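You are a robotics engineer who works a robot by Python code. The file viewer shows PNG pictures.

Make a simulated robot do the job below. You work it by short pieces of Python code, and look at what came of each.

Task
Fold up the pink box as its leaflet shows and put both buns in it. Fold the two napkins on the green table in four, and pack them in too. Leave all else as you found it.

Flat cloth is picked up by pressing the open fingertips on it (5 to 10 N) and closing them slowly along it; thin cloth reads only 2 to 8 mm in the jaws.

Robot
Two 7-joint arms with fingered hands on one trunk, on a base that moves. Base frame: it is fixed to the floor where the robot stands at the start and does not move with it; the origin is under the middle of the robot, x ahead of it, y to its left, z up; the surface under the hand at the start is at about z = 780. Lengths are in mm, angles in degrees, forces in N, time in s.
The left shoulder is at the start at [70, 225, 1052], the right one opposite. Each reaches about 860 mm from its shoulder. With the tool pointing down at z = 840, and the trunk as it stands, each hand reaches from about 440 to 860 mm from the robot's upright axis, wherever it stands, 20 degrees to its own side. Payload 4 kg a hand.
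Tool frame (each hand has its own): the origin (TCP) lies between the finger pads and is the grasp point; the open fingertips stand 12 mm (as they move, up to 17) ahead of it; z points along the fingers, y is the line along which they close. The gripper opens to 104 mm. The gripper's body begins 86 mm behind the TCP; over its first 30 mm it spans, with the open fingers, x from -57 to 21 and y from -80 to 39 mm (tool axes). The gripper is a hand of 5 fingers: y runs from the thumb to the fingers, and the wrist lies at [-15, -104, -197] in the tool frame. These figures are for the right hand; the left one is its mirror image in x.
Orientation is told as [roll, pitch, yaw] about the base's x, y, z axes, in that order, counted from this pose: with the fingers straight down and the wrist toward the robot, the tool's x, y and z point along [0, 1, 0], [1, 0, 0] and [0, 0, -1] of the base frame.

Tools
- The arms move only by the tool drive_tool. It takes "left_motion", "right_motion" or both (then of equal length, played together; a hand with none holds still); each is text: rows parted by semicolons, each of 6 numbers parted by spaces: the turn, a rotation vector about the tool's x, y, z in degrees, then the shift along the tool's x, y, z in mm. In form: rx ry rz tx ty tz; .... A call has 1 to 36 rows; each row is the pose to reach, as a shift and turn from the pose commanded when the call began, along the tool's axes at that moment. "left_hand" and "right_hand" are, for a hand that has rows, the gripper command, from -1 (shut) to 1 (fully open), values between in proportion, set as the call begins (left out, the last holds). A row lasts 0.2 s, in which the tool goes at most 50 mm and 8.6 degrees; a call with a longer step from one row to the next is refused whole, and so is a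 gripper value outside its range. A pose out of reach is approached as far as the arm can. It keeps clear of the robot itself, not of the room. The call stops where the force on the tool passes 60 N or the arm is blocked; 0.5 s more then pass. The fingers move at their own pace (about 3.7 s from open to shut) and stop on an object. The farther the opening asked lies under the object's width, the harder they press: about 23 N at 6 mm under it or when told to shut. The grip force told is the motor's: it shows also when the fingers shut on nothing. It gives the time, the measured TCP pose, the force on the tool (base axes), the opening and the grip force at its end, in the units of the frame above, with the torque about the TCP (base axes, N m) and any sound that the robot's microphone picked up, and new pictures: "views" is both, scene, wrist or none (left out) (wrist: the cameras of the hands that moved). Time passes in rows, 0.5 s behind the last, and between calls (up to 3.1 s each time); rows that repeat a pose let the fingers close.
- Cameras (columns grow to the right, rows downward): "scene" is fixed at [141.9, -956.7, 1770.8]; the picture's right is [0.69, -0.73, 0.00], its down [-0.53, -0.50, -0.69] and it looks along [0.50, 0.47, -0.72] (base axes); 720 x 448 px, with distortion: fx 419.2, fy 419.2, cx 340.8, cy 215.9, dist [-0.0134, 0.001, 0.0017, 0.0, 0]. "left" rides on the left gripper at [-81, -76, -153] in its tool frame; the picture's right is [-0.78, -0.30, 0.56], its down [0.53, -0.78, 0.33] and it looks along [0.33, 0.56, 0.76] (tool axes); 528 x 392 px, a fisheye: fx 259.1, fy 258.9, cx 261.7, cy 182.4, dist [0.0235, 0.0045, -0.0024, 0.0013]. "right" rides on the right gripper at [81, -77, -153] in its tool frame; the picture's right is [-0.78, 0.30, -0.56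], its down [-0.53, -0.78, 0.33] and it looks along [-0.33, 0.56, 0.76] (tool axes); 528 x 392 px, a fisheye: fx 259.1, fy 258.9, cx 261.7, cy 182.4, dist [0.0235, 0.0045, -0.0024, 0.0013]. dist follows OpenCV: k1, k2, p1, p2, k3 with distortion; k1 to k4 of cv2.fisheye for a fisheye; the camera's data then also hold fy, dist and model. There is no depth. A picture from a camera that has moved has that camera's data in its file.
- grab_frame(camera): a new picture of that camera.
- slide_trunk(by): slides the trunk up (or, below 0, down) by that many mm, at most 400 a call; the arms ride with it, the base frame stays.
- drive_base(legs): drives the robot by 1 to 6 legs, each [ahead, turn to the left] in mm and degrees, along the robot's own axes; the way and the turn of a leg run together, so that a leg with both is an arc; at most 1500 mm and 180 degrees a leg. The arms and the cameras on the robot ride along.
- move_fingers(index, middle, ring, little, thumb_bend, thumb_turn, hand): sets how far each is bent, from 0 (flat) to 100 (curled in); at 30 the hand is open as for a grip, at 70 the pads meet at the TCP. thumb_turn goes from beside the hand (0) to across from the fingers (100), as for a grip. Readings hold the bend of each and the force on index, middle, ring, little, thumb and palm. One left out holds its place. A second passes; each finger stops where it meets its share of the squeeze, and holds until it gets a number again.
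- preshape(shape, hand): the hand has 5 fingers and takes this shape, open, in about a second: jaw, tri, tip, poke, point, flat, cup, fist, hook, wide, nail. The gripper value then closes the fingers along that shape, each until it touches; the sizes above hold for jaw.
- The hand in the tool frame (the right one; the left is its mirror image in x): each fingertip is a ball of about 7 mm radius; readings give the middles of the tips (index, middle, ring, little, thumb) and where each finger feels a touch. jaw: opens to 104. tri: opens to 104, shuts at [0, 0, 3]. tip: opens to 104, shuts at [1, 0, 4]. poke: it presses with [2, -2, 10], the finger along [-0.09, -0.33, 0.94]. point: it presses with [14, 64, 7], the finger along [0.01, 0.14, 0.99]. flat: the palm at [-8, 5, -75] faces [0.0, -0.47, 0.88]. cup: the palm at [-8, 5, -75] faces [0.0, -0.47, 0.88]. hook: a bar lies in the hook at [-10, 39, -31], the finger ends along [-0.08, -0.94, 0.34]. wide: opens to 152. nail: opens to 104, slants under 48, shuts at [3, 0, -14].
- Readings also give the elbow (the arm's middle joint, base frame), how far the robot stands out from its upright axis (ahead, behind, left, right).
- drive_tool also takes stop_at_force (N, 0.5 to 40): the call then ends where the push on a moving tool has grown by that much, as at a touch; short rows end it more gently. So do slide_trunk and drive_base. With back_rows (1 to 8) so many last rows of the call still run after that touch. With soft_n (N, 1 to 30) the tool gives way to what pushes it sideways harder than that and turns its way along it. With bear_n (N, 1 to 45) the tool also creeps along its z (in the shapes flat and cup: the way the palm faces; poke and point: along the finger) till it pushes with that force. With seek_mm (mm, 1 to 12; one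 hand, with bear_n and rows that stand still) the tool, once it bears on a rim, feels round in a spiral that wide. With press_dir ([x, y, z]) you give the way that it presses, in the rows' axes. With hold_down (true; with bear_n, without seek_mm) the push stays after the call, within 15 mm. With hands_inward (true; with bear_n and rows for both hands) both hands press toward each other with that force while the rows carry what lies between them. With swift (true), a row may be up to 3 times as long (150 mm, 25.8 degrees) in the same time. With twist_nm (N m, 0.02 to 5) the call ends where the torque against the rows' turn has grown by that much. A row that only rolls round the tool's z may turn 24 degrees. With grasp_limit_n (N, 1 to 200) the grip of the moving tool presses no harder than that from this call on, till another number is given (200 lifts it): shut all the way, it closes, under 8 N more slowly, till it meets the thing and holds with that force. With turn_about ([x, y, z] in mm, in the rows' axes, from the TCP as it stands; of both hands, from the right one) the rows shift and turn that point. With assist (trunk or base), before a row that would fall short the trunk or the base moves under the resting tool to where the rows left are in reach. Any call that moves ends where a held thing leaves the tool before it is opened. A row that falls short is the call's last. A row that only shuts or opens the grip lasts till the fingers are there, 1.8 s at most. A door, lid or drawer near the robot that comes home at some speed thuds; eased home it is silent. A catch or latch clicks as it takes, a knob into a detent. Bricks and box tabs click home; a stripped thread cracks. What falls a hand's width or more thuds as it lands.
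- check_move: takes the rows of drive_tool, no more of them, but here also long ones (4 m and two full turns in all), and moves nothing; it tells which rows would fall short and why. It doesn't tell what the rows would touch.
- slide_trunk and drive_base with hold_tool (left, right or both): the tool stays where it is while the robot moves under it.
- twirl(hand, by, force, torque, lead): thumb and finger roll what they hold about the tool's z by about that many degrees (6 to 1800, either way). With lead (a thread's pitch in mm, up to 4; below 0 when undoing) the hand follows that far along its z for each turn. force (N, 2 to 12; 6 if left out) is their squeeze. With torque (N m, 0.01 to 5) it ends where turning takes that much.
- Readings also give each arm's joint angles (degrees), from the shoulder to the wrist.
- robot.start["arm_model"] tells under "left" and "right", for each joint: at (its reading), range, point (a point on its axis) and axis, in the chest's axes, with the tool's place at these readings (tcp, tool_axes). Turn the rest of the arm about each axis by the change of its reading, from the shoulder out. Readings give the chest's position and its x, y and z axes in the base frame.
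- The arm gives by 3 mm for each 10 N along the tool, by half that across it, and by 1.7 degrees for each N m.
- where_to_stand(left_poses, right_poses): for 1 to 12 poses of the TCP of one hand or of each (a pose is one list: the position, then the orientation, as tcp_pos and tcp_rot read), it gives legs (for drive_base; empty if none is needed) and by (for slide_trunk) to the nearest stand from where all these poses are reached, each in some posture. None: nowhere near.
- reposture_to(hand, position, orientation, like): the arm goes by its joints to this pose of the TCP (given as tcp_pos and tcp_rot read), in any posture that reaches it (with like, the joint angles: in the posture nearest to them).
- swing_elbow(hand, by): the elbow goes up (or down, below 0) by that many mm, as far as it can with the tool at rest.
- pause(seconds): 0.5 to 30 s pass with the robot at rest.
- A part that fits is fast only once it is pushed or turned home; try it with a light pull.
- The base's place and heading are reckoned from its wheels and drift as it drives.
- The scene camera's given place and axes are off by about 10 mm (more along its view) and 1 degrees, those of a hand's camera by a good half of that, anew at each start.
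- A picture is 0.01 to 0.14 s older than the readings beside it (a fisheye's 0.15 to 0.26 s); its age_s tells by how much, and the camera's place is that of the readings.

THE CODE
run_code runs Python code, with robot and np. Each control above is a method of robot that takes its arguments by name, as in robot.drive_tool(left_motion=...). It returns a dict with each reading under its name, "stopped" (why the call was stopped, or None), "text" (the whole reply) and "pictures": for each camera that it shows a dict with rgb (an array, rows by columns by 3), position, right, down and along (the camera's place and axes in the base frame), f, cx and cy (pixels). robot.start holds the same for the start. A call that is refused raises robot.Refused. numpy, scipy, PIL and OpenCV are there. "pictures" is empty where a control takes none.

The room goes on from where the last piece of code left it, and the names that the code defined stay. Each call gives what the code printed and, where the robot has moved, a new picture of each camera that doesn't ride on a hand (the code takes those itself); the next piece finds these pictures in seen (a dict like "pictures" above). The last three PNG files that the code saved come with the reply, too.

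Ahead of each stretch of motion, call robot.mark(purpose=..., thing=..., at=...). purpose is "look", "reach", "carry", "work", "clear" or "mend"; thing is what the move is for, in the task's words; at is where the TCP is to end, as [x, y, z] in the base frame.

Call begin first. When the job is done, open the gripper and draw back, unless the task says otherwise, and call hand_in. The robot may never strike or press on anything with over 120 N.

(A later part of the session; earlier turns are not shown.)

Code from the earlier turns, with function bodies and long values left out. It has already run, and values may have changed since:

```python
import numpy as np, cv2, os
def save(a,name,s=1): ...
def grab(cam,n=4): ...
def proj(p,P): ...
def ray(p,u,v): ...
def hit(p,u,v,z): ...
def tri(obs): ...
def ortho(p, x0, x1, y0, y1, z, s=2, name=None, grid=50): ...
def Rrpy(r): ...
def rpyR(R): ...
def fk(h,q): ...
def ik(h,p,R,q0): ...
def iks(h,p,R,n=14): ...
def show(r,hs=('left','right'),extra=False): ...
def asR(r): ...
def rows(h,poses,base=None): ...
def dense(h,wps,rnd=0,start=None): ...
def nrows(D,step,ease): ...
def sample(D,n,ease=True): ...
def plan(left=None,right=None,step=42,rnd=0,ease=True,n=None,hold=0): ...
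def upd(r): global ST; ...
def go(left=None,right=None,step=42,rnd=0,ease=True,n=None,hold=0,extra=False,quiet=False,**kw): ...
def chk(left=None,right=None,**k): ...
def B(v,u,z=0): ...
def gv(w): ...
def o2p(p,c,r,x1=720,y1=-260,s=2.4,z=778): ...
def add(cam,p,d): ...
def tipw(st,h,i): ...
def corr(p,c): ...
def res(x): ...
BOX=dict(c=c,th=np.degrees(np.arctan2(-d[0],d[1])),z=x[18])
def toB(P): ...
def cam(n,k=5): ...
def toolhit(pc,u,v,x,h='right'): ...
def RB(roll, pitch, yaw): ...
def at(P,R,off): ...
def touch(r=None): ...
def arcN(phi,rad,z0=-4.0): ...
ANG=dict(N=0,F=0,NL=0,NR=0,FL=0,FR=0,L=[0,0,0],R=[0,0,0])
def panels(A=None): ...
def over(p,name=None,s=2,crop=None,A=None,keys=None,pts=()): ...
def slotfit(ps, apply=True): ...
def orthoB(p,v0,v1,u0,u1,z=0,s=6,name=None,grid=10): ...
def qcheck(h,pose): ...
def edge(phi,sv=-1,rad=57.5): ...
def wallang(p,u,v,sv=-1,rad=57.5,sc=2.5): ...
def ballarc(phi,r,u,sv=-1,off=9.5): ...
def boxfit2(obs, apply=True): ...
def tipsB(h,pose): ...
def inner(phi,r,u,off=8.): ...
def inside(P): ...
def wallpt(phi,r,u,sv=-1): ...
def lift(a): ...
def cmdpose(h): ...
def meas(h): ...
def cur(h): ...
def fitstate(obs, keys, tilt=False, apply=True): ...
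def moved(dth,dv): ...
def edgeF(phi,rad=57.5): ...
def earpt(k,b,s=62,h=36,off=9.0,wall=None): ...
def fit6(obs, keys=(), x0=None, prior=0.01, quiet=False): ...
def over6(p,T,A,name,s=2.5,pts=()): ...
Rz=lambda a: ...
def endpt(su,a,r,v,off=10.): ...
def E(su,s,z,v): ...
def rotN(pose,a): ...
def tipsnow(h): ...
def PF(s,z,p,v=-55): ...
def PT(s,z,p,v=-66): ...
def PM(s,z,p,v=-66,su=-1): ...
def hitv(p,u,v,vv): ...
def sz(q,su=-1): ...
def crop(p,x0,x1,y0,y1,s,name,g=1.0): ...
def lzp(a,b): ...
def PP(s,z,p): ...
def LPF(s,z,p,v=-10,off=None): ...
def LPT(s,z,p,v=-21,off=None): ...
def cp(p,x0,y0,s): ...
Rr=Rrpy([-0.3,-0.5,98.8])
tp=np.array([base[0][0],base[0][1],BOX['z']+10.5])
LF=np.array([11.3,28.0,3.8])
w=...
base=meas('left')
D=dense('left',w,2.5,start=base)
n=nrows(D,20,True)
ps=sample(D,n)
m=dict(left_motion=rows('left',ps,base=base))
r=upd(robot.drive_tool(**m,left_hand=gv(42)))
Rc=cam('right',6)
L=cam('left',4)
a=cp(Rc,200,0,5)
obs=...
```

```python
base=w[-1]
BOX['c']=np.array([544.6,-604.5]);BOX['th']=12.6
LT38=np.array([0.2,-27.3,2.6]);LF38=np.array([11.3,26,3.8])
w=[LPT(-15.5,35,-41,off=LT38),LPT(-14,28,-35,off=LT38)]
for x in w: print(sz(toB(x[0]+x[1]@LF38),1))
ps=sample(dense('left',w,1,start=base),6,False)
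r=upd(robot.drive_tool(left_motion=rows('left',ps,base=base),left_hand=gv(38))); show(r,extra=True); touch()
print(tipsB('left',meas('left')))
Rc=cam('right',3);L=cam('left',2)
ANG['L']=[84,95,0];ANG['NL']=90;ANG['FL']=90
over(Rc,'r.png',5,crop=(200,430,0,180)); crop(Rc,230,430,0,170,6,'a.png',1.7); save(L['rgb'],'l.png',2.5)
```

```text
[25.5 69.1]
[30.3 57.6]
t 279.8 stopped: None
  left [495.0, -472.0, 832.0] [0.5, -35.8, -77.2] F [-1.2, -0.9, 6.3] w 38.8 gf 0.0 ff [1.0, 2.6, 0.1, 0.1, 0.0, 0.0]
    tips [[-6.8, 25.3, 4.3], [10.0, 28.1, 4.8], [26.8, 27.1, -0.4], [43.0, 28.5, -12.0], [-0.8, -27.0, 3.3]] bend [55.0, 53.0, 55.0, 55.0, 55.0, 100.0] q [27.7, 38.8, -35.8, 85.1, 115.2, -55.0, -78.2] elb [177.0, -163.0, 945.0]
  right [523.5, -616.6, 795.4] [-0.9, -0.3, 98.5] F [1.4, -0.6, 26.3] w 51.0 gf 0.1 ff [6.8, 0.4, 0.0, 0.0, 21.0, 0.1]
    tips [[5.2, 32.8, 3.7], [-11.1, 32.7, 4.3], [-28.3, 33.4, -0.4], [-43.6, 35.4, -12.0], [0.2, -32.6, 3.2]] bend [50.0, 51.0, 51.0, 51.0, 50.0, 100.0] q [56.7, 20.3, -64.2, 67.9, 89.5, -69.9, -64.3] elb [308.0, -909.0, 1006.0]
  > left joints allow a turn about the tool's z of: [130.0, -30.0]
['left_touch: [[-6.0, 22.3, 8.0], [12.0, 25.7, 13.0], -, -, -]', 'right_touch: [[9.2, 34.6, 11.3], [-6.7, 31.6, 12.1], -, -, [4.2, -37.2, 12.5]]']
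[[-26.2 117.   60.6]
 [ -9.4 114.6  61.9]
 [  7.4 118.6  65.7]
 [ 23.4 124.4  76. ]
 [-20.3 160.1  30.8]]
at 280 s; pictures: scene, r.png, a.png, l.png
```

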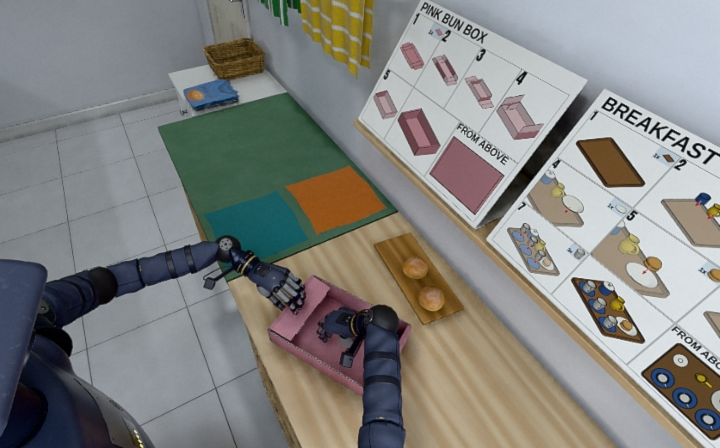

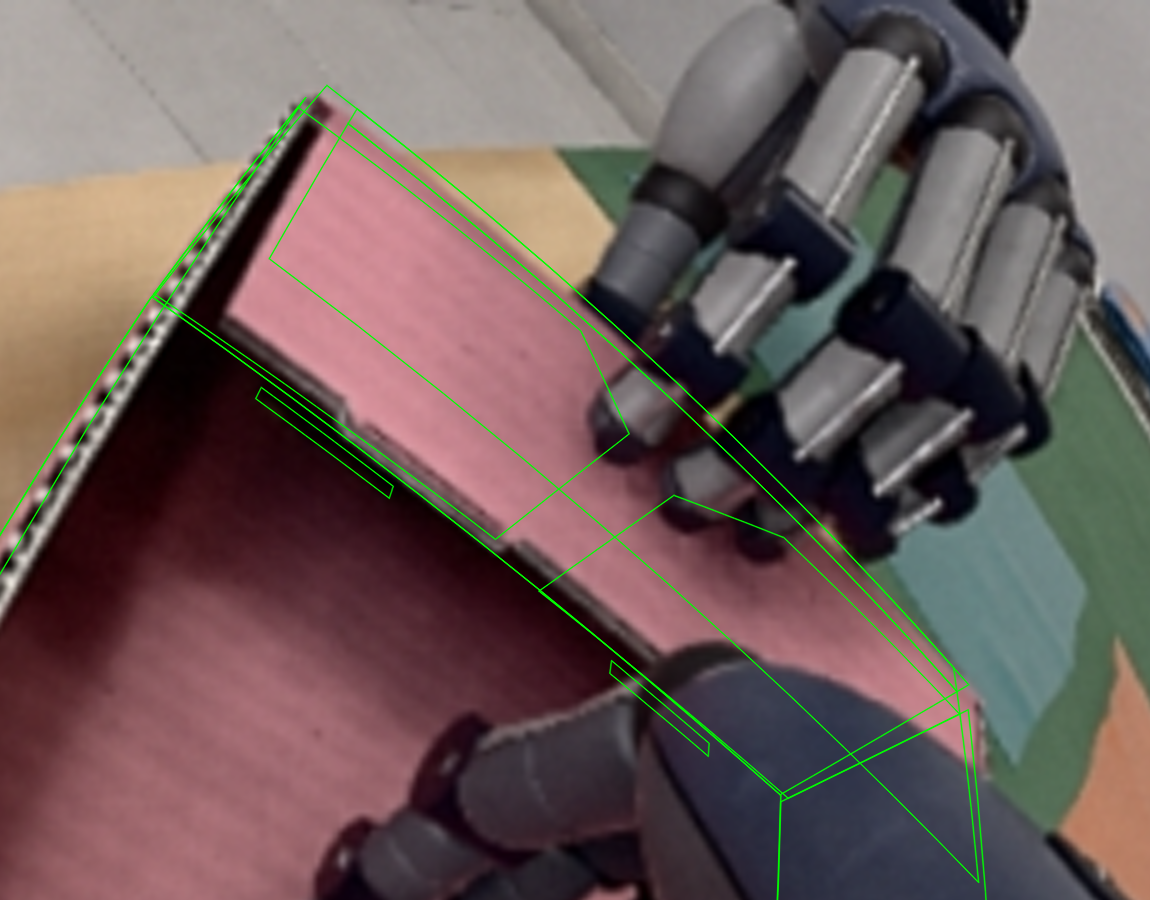

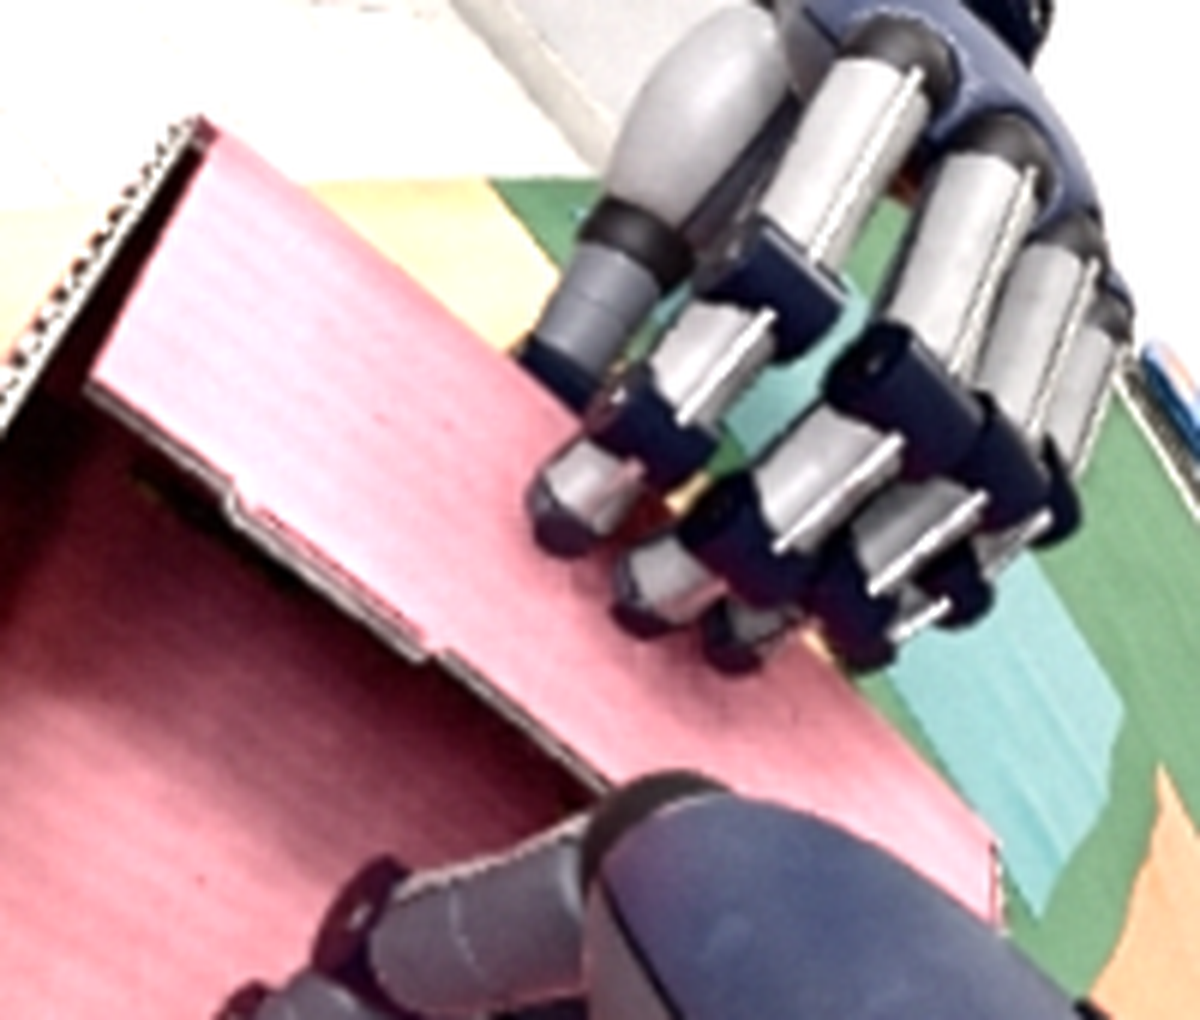

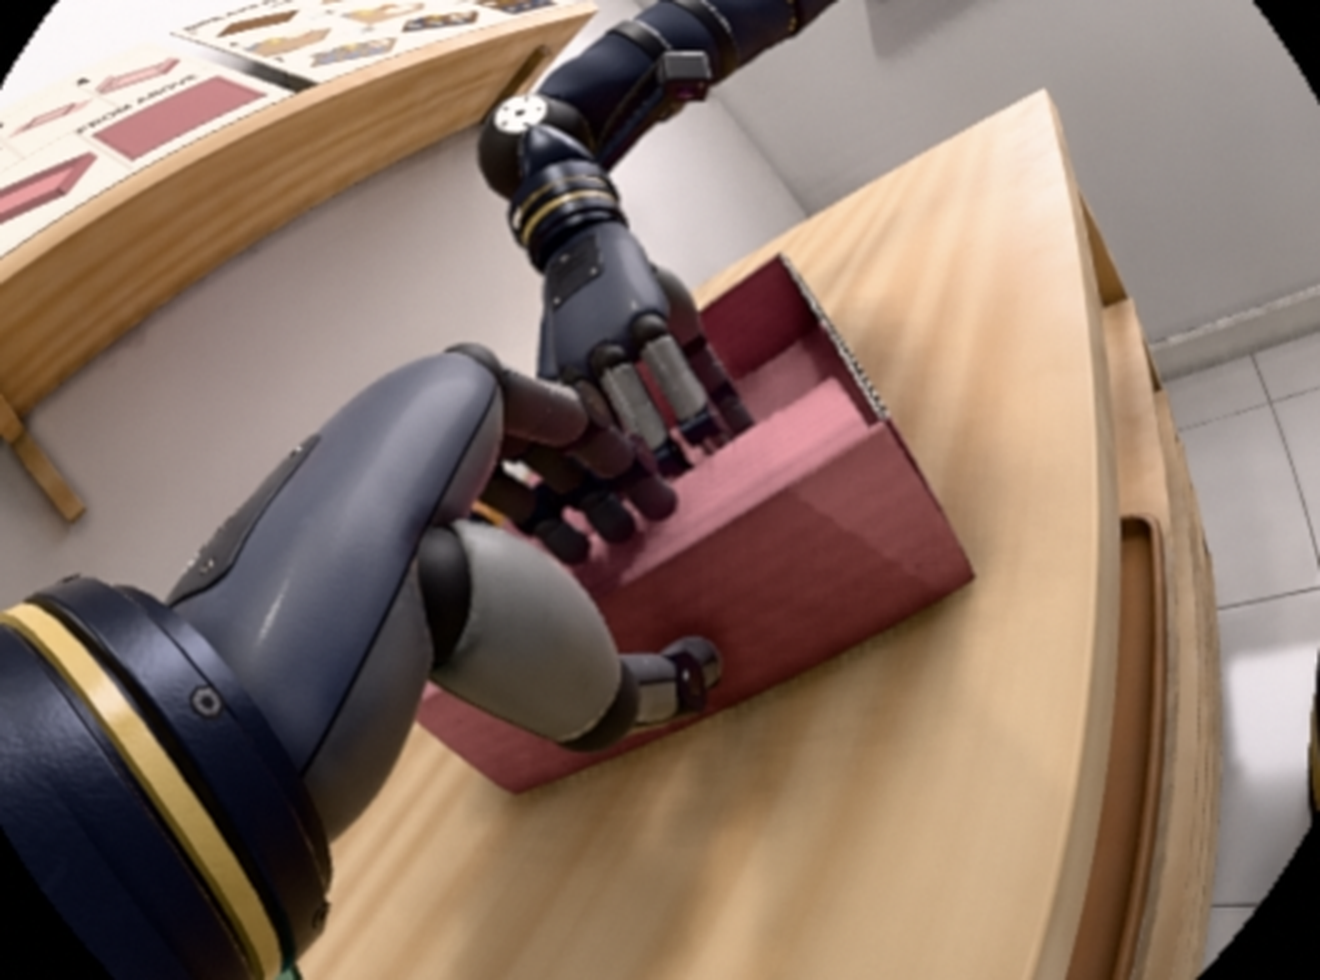

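```python
base=w[-1]
LT30=np.array([0.0,-23.3,2.8]);LF30=np.array([11.3,22,3.8])
w=[LPT(-14.5,27.5,-32,off=LT30),LPT(-14,25,-27,off=LT30)]
for x in w: print(sz(toB(x[0]+x[1]@LF30),1))
ps=sample(dense('left',w,0,start=base),5,False)
r=upd(robot.drive_tool(left_motion=rows('left',ps,base=base),left_hand=gv(30))); show(r,extra=True); touch()
print(tipsB('left',meas('left')))
Rc=cam('right',3);L=cam('left',2)
ANG['L']=[87,100,20]
over(Rc,'r.png',5,crop=(200,430,0,180)); save(L['rgb'],'l.png',2.5)
```

```text
[24.4 50.7]
[26.8 44.7]
t 281.3 stopped: None
  left [494.7, -471.2, 827.4] [0.4, -28.0, -77.3] F [-0.6, -1.2, 9.3] w 32.0 gf 5.2 ff [4.2, 2.9, 0.8, 0.1, 0.7, 0.0]
    tips [[-5.8, 22.7, 3.7], [10.1, 24.1, 4.0], [26.1, 21.4, 0.0], [42.9, 21.3, -11.8], [1.0, -18.9, 2.2]] bend [58.0, 57.0, 60.0, 61.0, 59.0, 100.0] q [31.8, 40.5, -40.7, 87.6, 107.5, -54.0, -69.3] elb [189.0, -156.0, 960.0]
  right [523.4, -616.4, 795.4] [-1.0, -0.2, 98.4] F [1.8, -0.8, 26.4] w 51.0 gf 0.0 ff [7.7, 0.4, 0.1, 0.0, 19.9, 0.1]
    tips [[5.2, 32.8, 3.7], [-11.1, 32.7, 4.3], [-28.3, 33.4, -0.4], [-43.6, 35.4, -12.0], [0.3, -34.4, 2.8]] bend [50.0, 51.0, 51.0, 51.0, 50.0, 100.0] q [56.7, 20.3, -64.2, 68.0, 89.3, -69.8, -64.1] elb [308.0, -908.0, 1006.0]
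  > left joints allow a turn about the tool's z of: [130.0, -30.0]
['left_touch: [[-6.2, 19.1, 7.0], [12.8, 21.4, 11.5], [26.9, 16.1, 3.8], -, [0.4, -11.7, 4.5]]', 'right_touch: [[10.8, 33.6, 11.4], -, -, -, [3.5, -37.7, 12.5]]']
[[-25.4 119.2  52. ]
 [ -9.5 117.9  52.5]
 [  6.5 122.2  54.9]
 [ 23.2 127.9  65.4]
 [-18.6 156.6  33.9]]
at 281 s; pictures: scene, r.png, l.png
```

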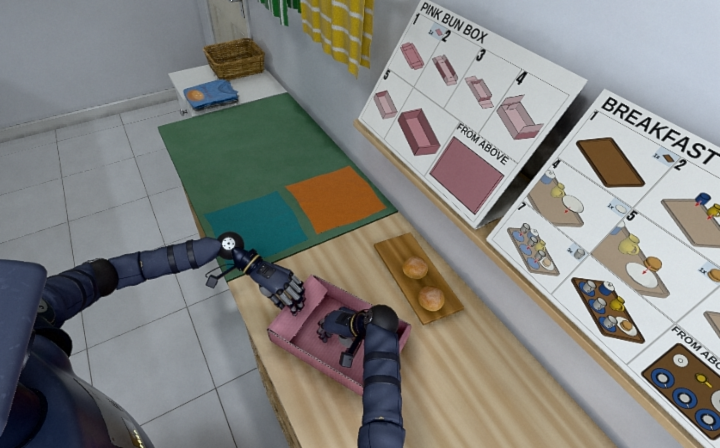

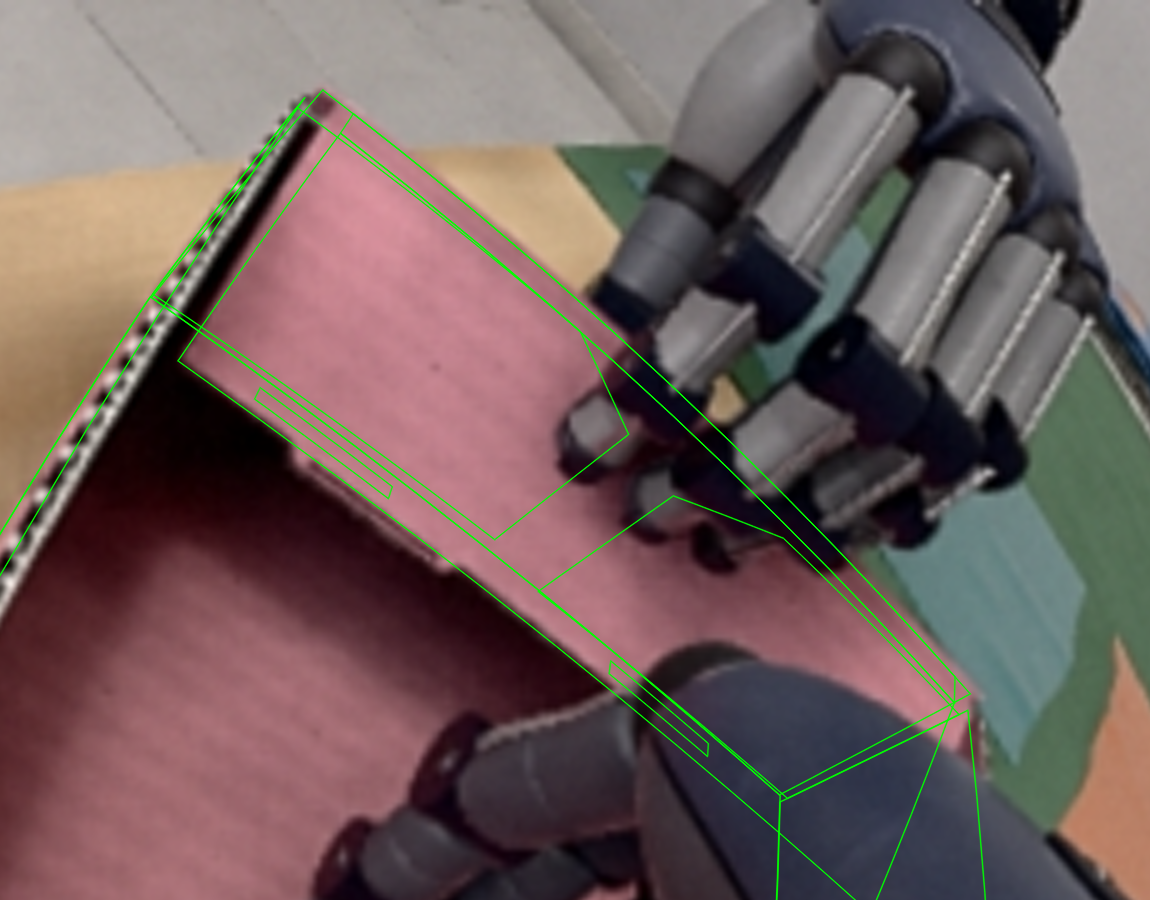

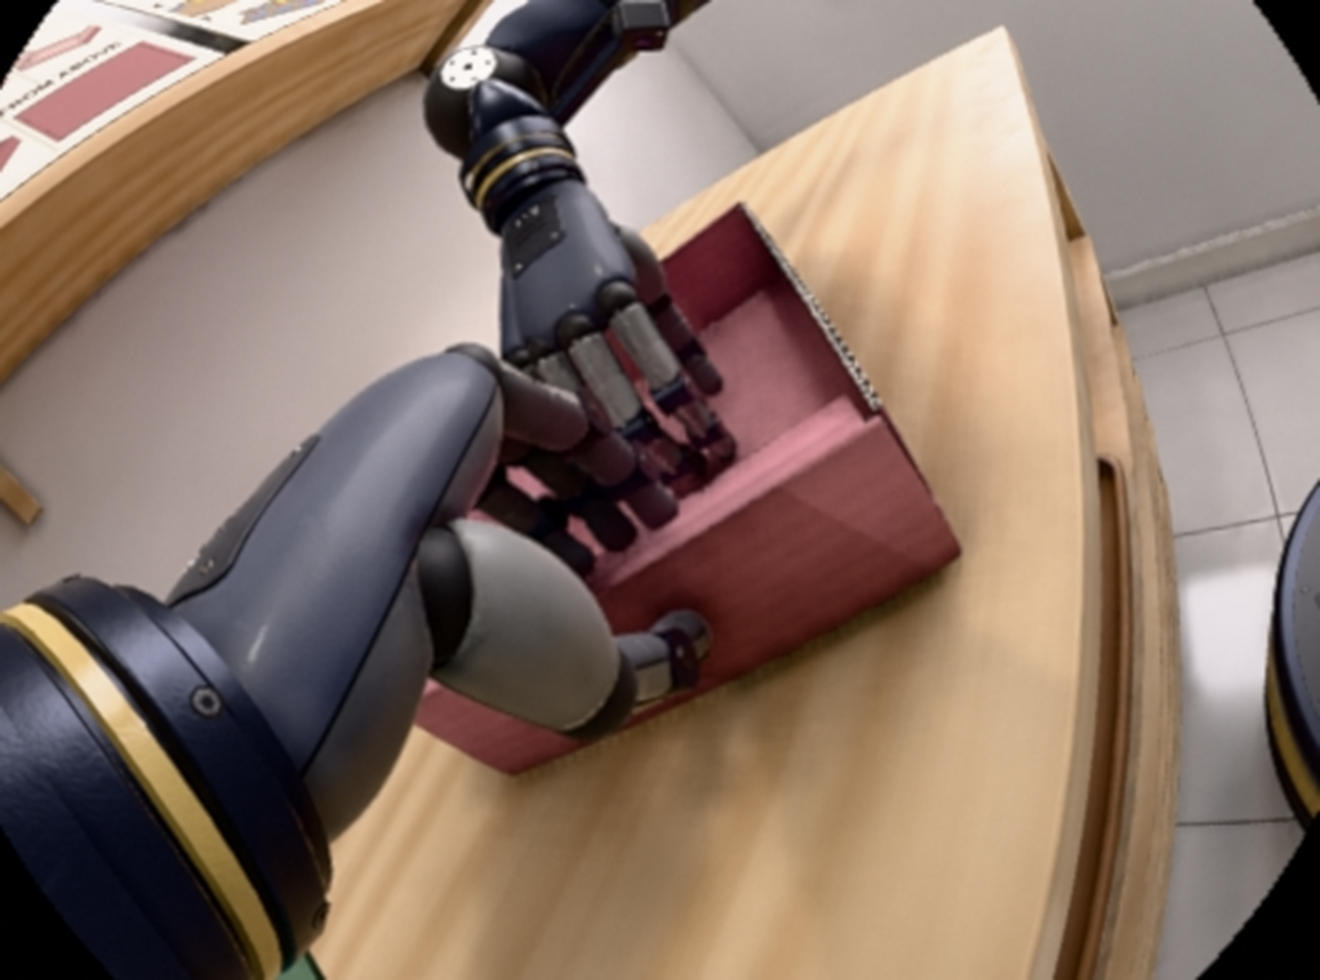

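```python
Rc=cam('right',8);L=cam('left',8)
crop(Rc,230,300,10,85,14,'a.png',1.3); crop(L,310,380,135,205,14,'b.png',1.3)
a=cp(Rc,200,0,5)
print(sz(hitv(Rc,200+183/5,350/5,-91),1), sz(hitv(Rc,200+338/5,133/5,-91),1), sz(hitv(Rc,200+322/5,92/5,-98),1), sz(hitv(L,844/2.5,396/2.5,-91),1),sz(hitv(L,884/2.5,417/2.5,-98),1))
```

```text
[54.7 34.8] [ 8.2 58.7] [12.1 64.9] [55.5 32.2] [71.4  4.9]
at 281 s; pictures: a.png, b.png
```

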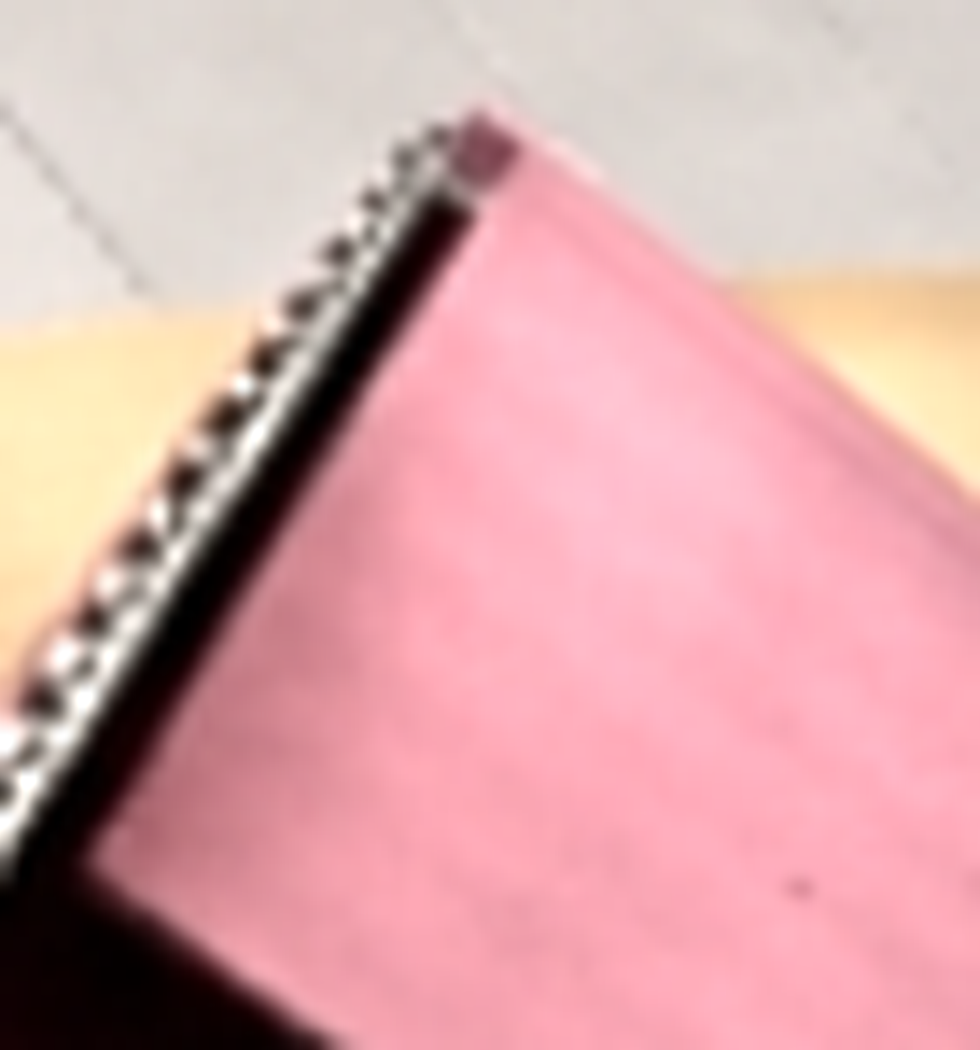

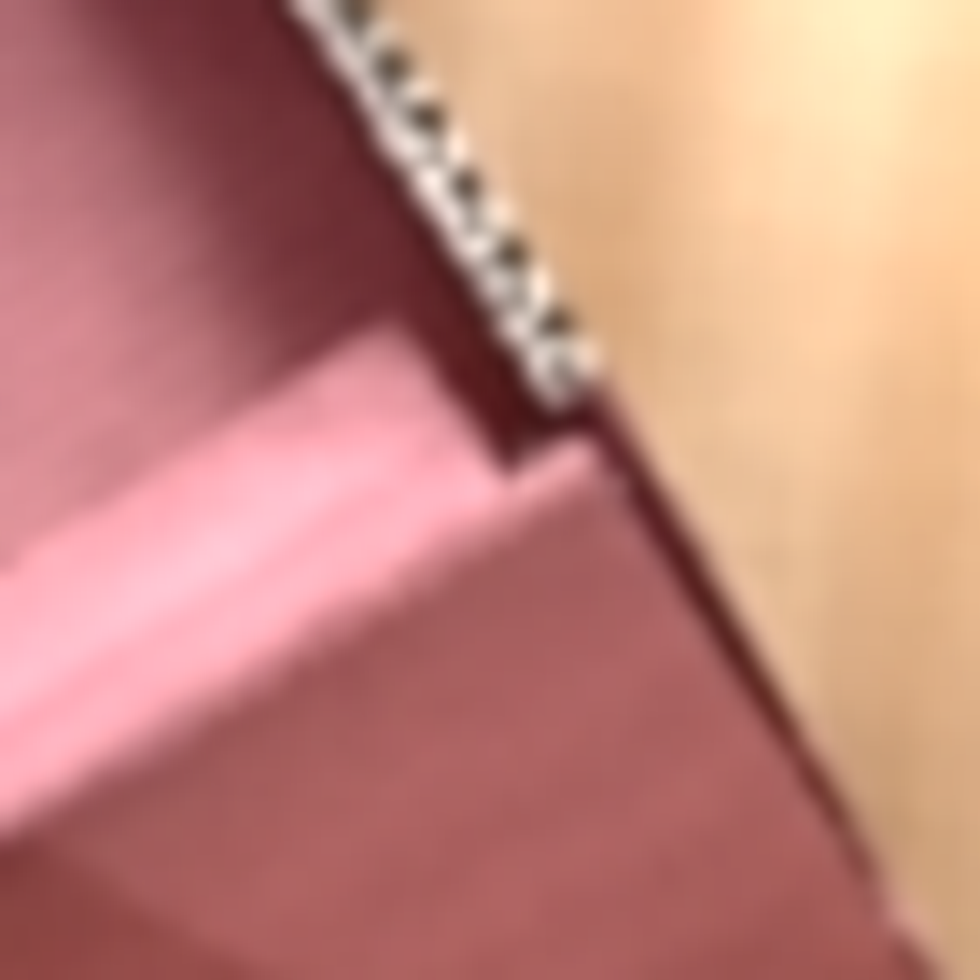

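```python
base=w[-1]
def LPM(s,z,p,v=-21,off=(0,0,3.2),yaw=-90): return at(E(1,s,z,v),RB(0,p,yaw),off)
print(sz(toB(base[0]+base[1]@np.array([0,0,3.2])),1),toB(base[0]))
ps=[LPM(*x) for x in ((7.5,33.5,-21),(8.5,31.5,-15),(9,29,-9),(9,26.5,-4),(9,24,0),(9,22,3))]
r=upd(robot.drive_tool(left_motion=rows('left',ps,base=base),left_hand=gv(22))); show(r,extra=True); touch()
print(tipsB('left',meas('left')))
Rc=cam('right',4);L=cam('left',2)
ANG['L']=[88,110,50]
over(Rc,'r.png',5,crop=(200,430,0,180)); save(L['rgb'],'l.png',2.5)
```

```text
[ 6.9 35.2] [-21.         142.01072139  38.07279691]
t 283.1 stopped: None
  left [495.3, -475.5, 812.2] [0.1, 2.5, -77.2] F [0.4, -2.2, 7.6] w 29.2 gf 6.4 ff [3.4, 0.6, 0.3, 0.1, 2.3, 0.0]
    tips [[-5.9, 20.8, 3.3], [10.1, 22.9, 3.4], [26.9, 18.9, -0.1], [42.1, 18.6, -12.4], [1.0, -18.9, 2.2]] bend [59.0, 58.0, 60.0, 62.0, 60.0, 100.0] q [50.1, 36.9, -59.6, 90.3, 79.2, -65.0, -37.2] elb [256.0, -176.0, 1004.0]
  right [523.6, -616.9, 795.1] [-0.9, -0.3, 98.5] F [-0.9, -2.4, 30.0] w 50.0 gf 0.0 ff [8.0, 1.3, 0.0, 0.0, 20.3, 0.0]
    tips [[5.2, 30.5, 4.0], [-11.1, 32.7, 4.3], [-28.3, 33.4, -0.4], [-43.6, 35.4, -12.0], [0.5, -32.7, 3.7]] bend [51.0, 51.0, 51.0, 51.0, 50.0, 100.0] q [56.7, 20.3, -64.2, 67.7, 89.5, -69.9, -64.4] elb [308.0, -908.0, 1006.0]
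  > left joints allow a turn about the tool's z of: [140.0, -120.0]
['left_touch: [[-5.6, 16.9, 7.3], [11.2, 17.8, 6.9], [26.8, 15.0, 3.8], -, [0.6, -14.3, 1.5]]', 'right_touch: [[10.4, 33.5, 10.6], [-6.8, 31.3, 12.2], -, -, [3.6, -37.1, 10.5]]']
[[-25.8 116.   25.3]
 [ -9.8 114.   25.1]
 [  7.  117.9  28.8]
 [ 22.2 117.7  41.1]
 [-19.  155.6  28.1]]
at 283 s; pictures: scene, r.png, l.png
```

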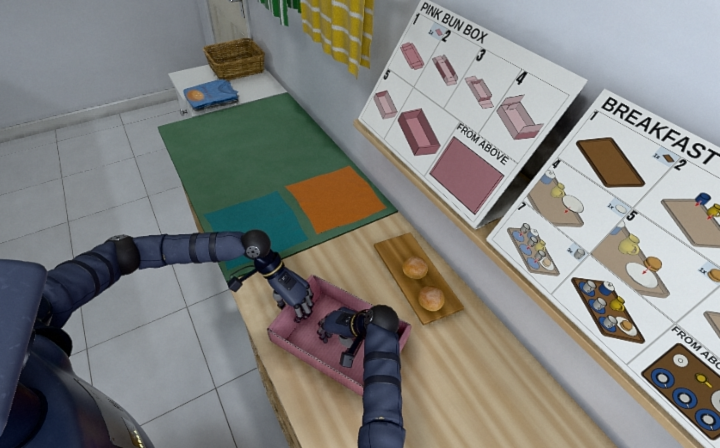

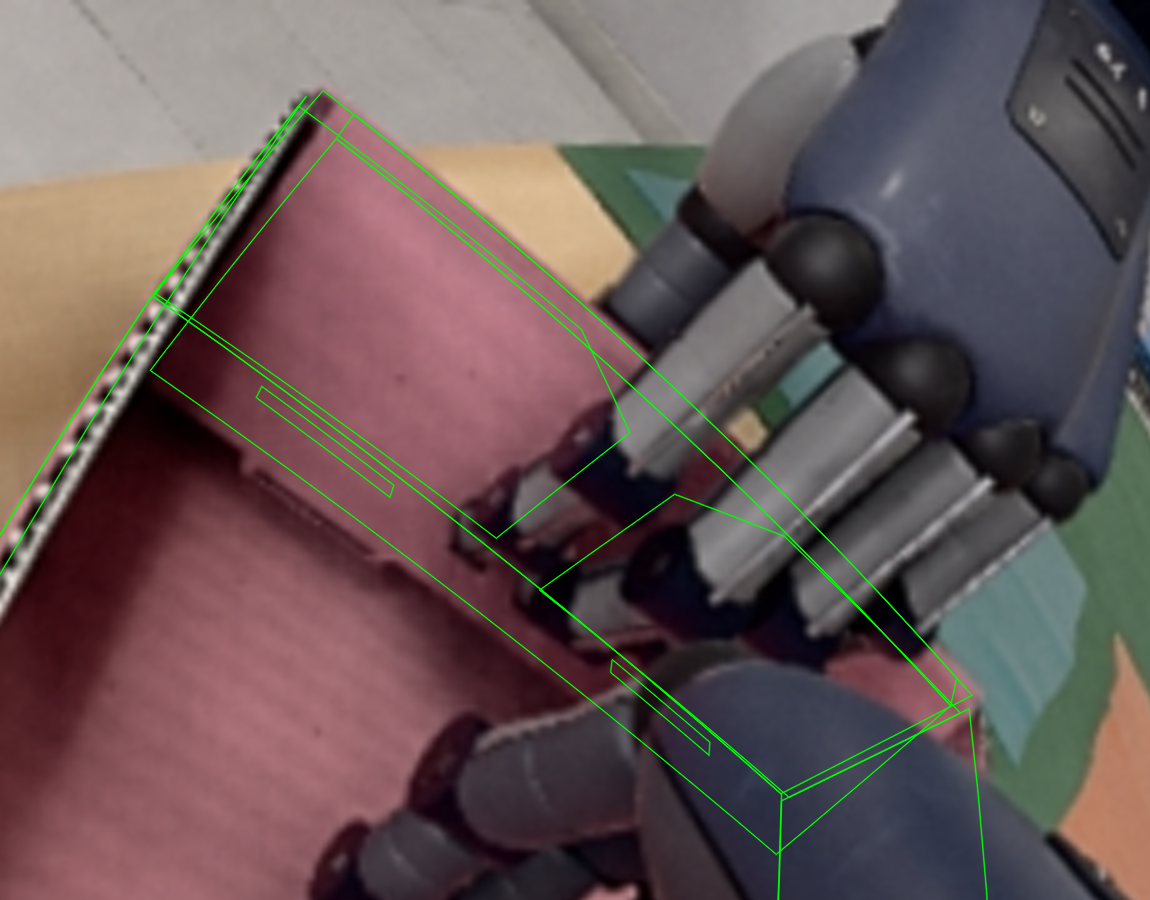

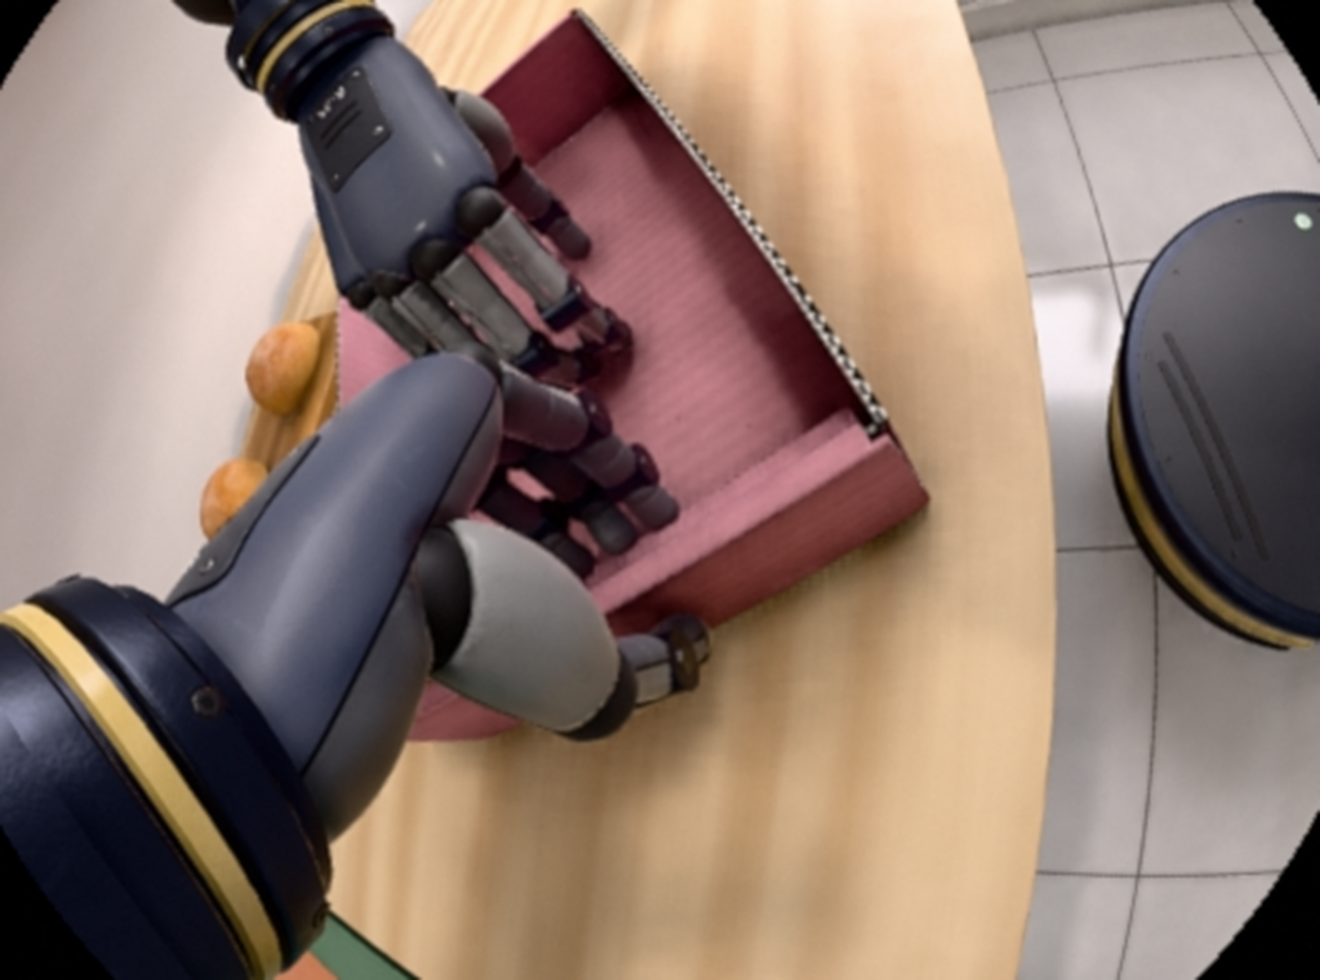

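```python
base=ps[-1]
ps=[LPM(*x) for x in ((6.5,23,3),(4,24,3),(1.5,25,3),(-1,26,3),(-3,26.5,3),(-3,26.5,3))]
r=upd(robot.drive_tool(left_motion=rows('left',ps,base=base))); show(r,extra=True); touch()
print(tipsB('left',meas('left')))
Rc=cam('right',4);L=cam('left',2)
ANG['L']=[88,110,50]
over(Rc,'r.png',5,crop=(200,430,0,180)); crop(Rc,215,330,10,135,9,'a.png',1.6); crop(L,290,400,130,240,9,'b.png',1.3)
```

```text
t 284.8 stopped: None
  left [492.5, -465.0, 813.1] [-0.1, 2.7, -77.4] F [2.2, -8.6, -0.4] w 21.8 gf 2.0 ff [2.7, 2.0, 0.6, 0.0, 0.0, 0.1]
    tips [[-5.9, 20.2, 3.5], [11.2, 21.0, 4.6], [27.8, 19.0, 1.1], [41.6, 15.7, -12.1], [-0.1, -14.6, 2.2]] bend [60.0, 59.0, 61.0, 66.0, 63.0, 100.0] q [49.6, 38.5, -59.1, 91.1, 80.2, -65.3, -38.2] elb [251.0, -169.0, 1006.0]
  right [524.0, -616.7, 795.2] [-0.9, -0.3, 98.7] F [-0.8, 1.2, 26.8] w 47.6 gf 0.0 ff [4.4, 0.2, 0.0, 0.0, 23.5, 0.1]
    tips [[5.2, 30.5, 4.0], [-11.1, 32.7, 4.3], [-28.3, 33.4, -0.4], [-43.6, 35.4, -12.0], [-0.3, -29.1, 2.5]] bend [52.0, 51.0, 51.0, 51.0, 53.0, 100.0] q [56.7, 20.2, -64.2, 67.8, 89.4, -70.0, -64.4] elb [308.0, -908.0, 1007.0]
  > left joints allow a turn about the tool's z of: [140.0, -120.0]
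['left_touch: [[-6.2, 14.6, 6.8], [11.0, 14.9, 7.7], [28.0, 13.7, 2.6], -, -]', 'right_touch: [[10.4, 33.9, 11.8], -, -, -, [2.5, -32.2, 10.3]]']
[[-26.3 127.5  25.9]
 [ -9.2 126.7  24.8]
 [  7.4 128.6  28.3]
 [ 21.2 131.3  41.7]
 [-20.5 162.2  28.9]]
at 285 s; pictures: scene, r.png, a.png, b.png
```

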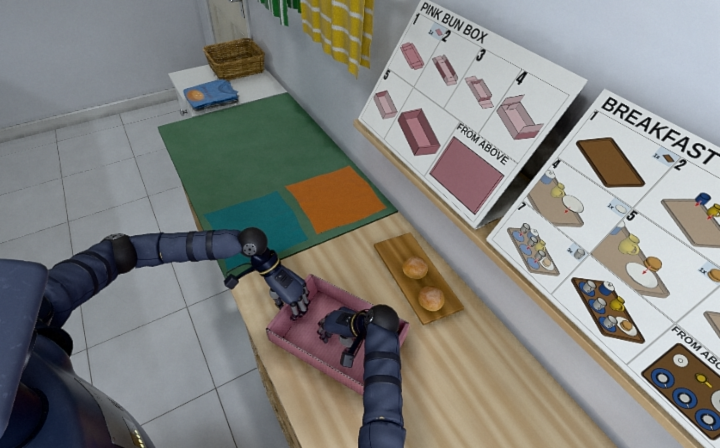

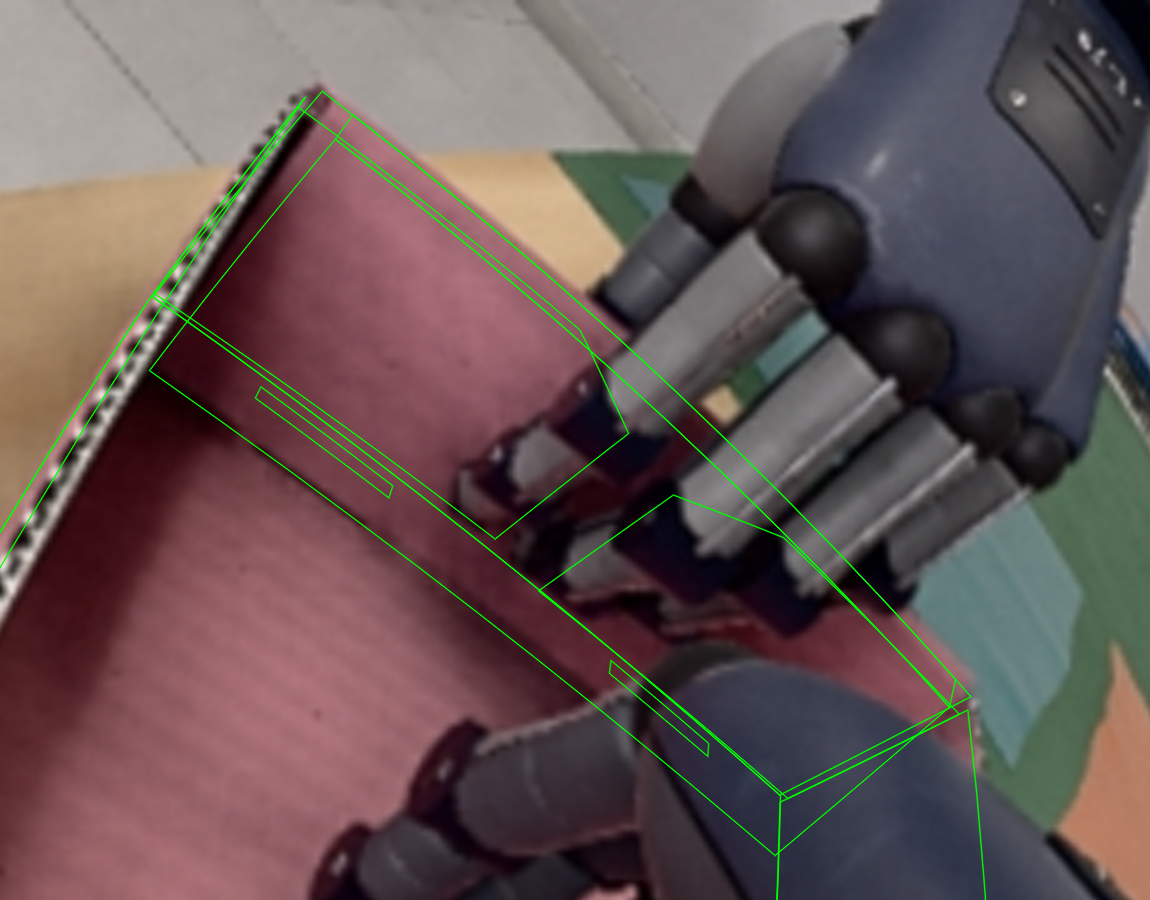

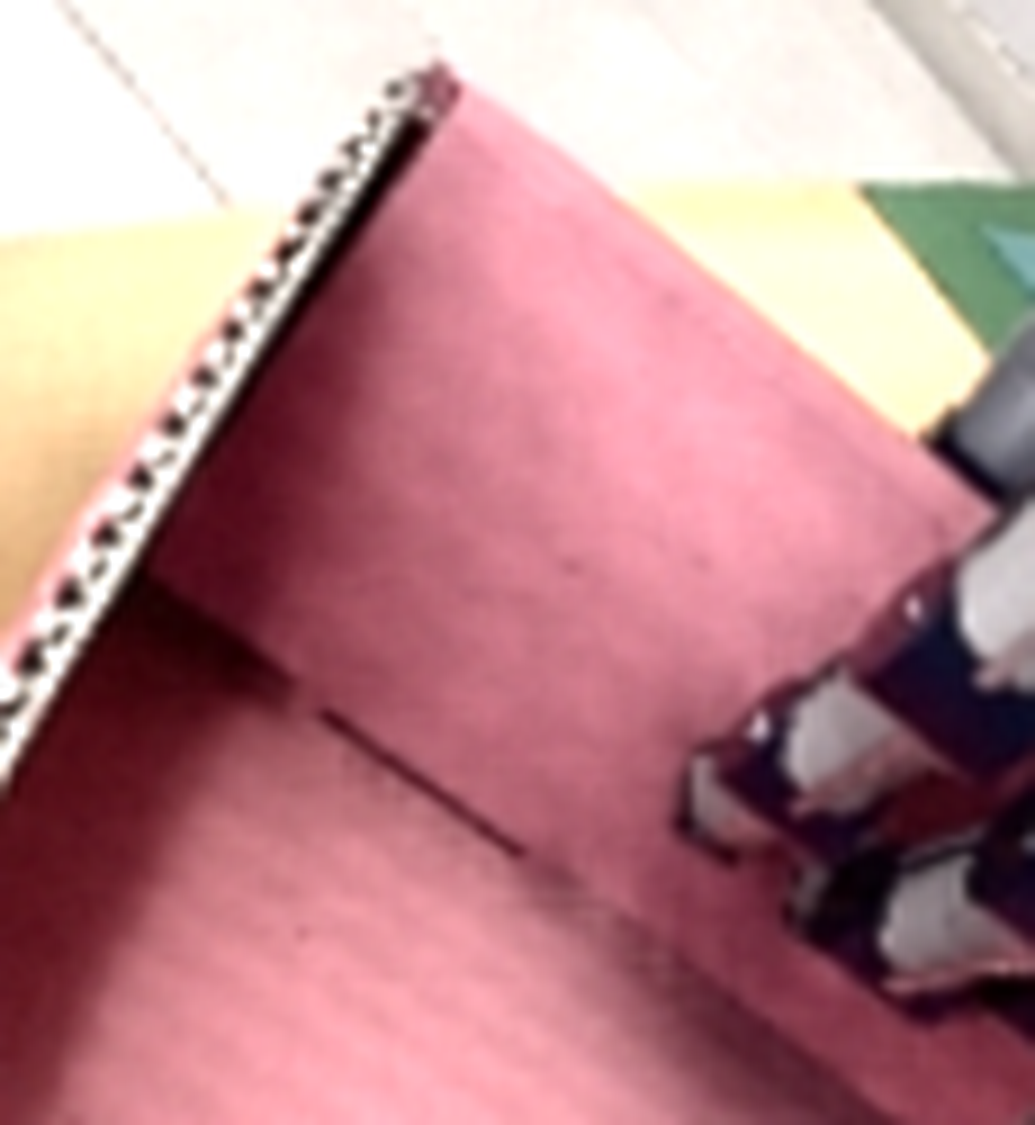

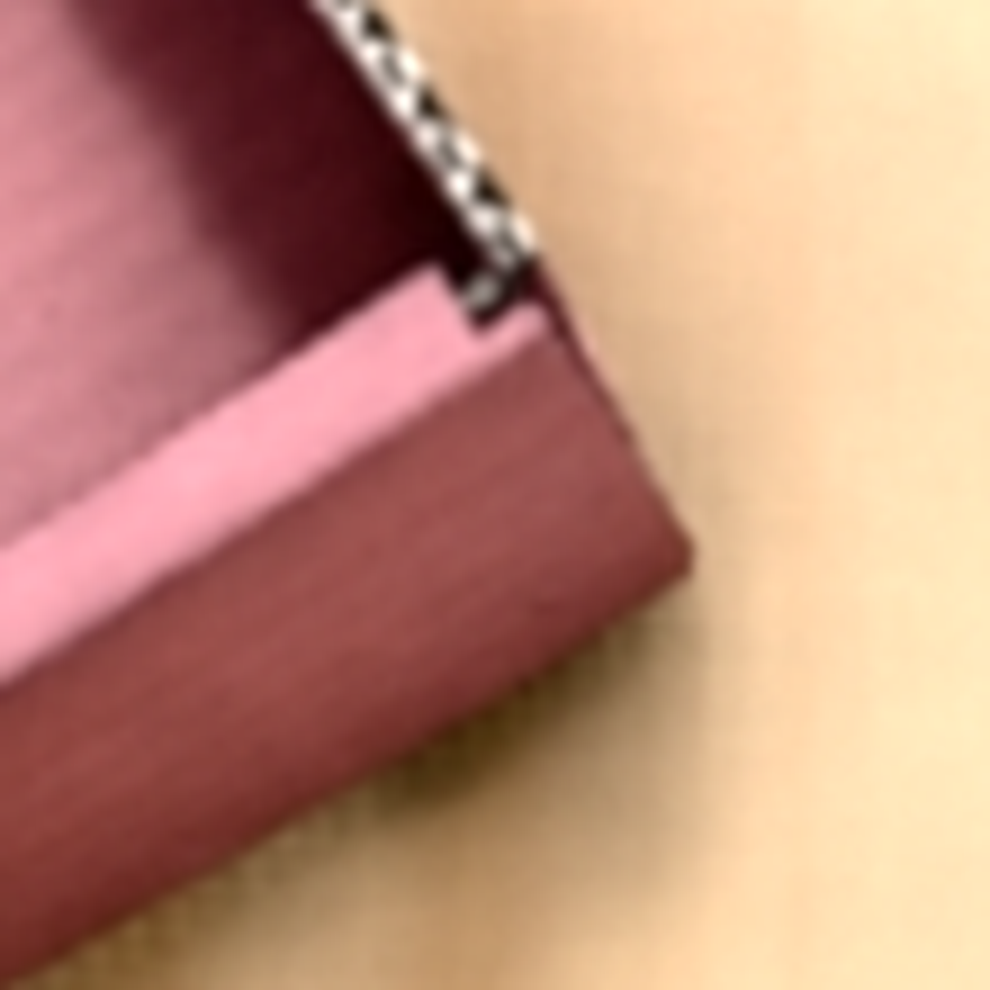

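```python
base=ps[-1]
M5=(0,5,2.5)
ps=[LPM(*x,off=M5) for x in ((2,26.7,3),(2,26.7,3),(2,26.7,3),(1.5,27,-1),(0.5,27.2,-5),(-0.5,27.4,-9),(-1.5,27.5,-13),(-2.5,27.5,-17),(-3,27.5,-20),(-3,27.5,-20))]
robot.mark(purpose='work',thing='pink box: left inner wall out against the ears, tabs into the slots',at=[float(x) for x in ps[-1][0]])
r=upd(robot.drive_tool(left_motion=rows('left',ps,base=base),left_hand=-1,grasp_limit_n=200)); show(r,extra=True); touch()
print(tipsB('left',meas('left')))
Rc=cam('right',4);L=cam('left',2)
ANG['L']=[90,90,90]
over(Rc,'r.png',5,crop=(200,430,0,180)); crop(Rc,215,330,10,135,9,'a.png',1.6)
```

```text
t 287.9 stopped: None
  left [490.8, -460.3, 811.3] [-0.1, -19.7, -78.1] F [4.5, -11.8, -0.1] w 17.0 gf 23.4 ff [12.8, 7.2, 5.3, 6.4, 25.5, 0.0]
    tips [[-6.1, 20.9, 4.1], [11.2, 21.0, 4.6], [27.6, 20.9, 0.0], [43.6, 20.4, -11.6], [0.1, -6.6, 0.4]] bend [59.0, 59.0, 60.0, 62.0, 65.0, 100.0] q [36.0, 42.3, -46.6, 88.2, 101.8, -55.0, -63.3] elb [200.0, -149.0, 975.0]
  right [523.9, -614.0, 795.7] [-0.9, -0.6, 98.8] F [-0.8, 6.0, 28.3] w 50.7 gf 0.1 ff [4.1, 0.0, 0.1, 0.1, 24.1, 0.1]
    tips [[5.4, 31.9, 4.5], [-11.1, 32.7, 4.3], [-28.3, 33.4, -0.4], [-43.6, 35.4, -12.0], [-0.5, -31.1, 3.2]] bend [51.0, 51.0, 51.0, 51.0, 50.0, 100.0] q [56.7, 20.0, -64.2, 67.7, 89.6, -69.9, -64.5] elb [309.0, -907.0, 1006.0]
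  > left joints allow a turn about the tool's z of: [140.0, -150.0]
['left_touch: [[-6.6, 16.4, 4.2], [10.8, 16.0, 4.7], [27.7, 16.1, 0.8], [42.8, 16.0, -11.0], [0.0, -2.3, 3.6]]', 'right_touch: [[10.2, 34.5, 12.6], -, -, -, [4.5, -35.1, 12.0]]']
[[-27.4 131.5  31.8]
 [-10.1 131.   31.3]
 [  6.3 132.4  35.6]
 [ 22.4 136.6  46.3]
 [-20.9 158.5  26. ]]
at 288 s; pictures: scene, r.png, a.png
```

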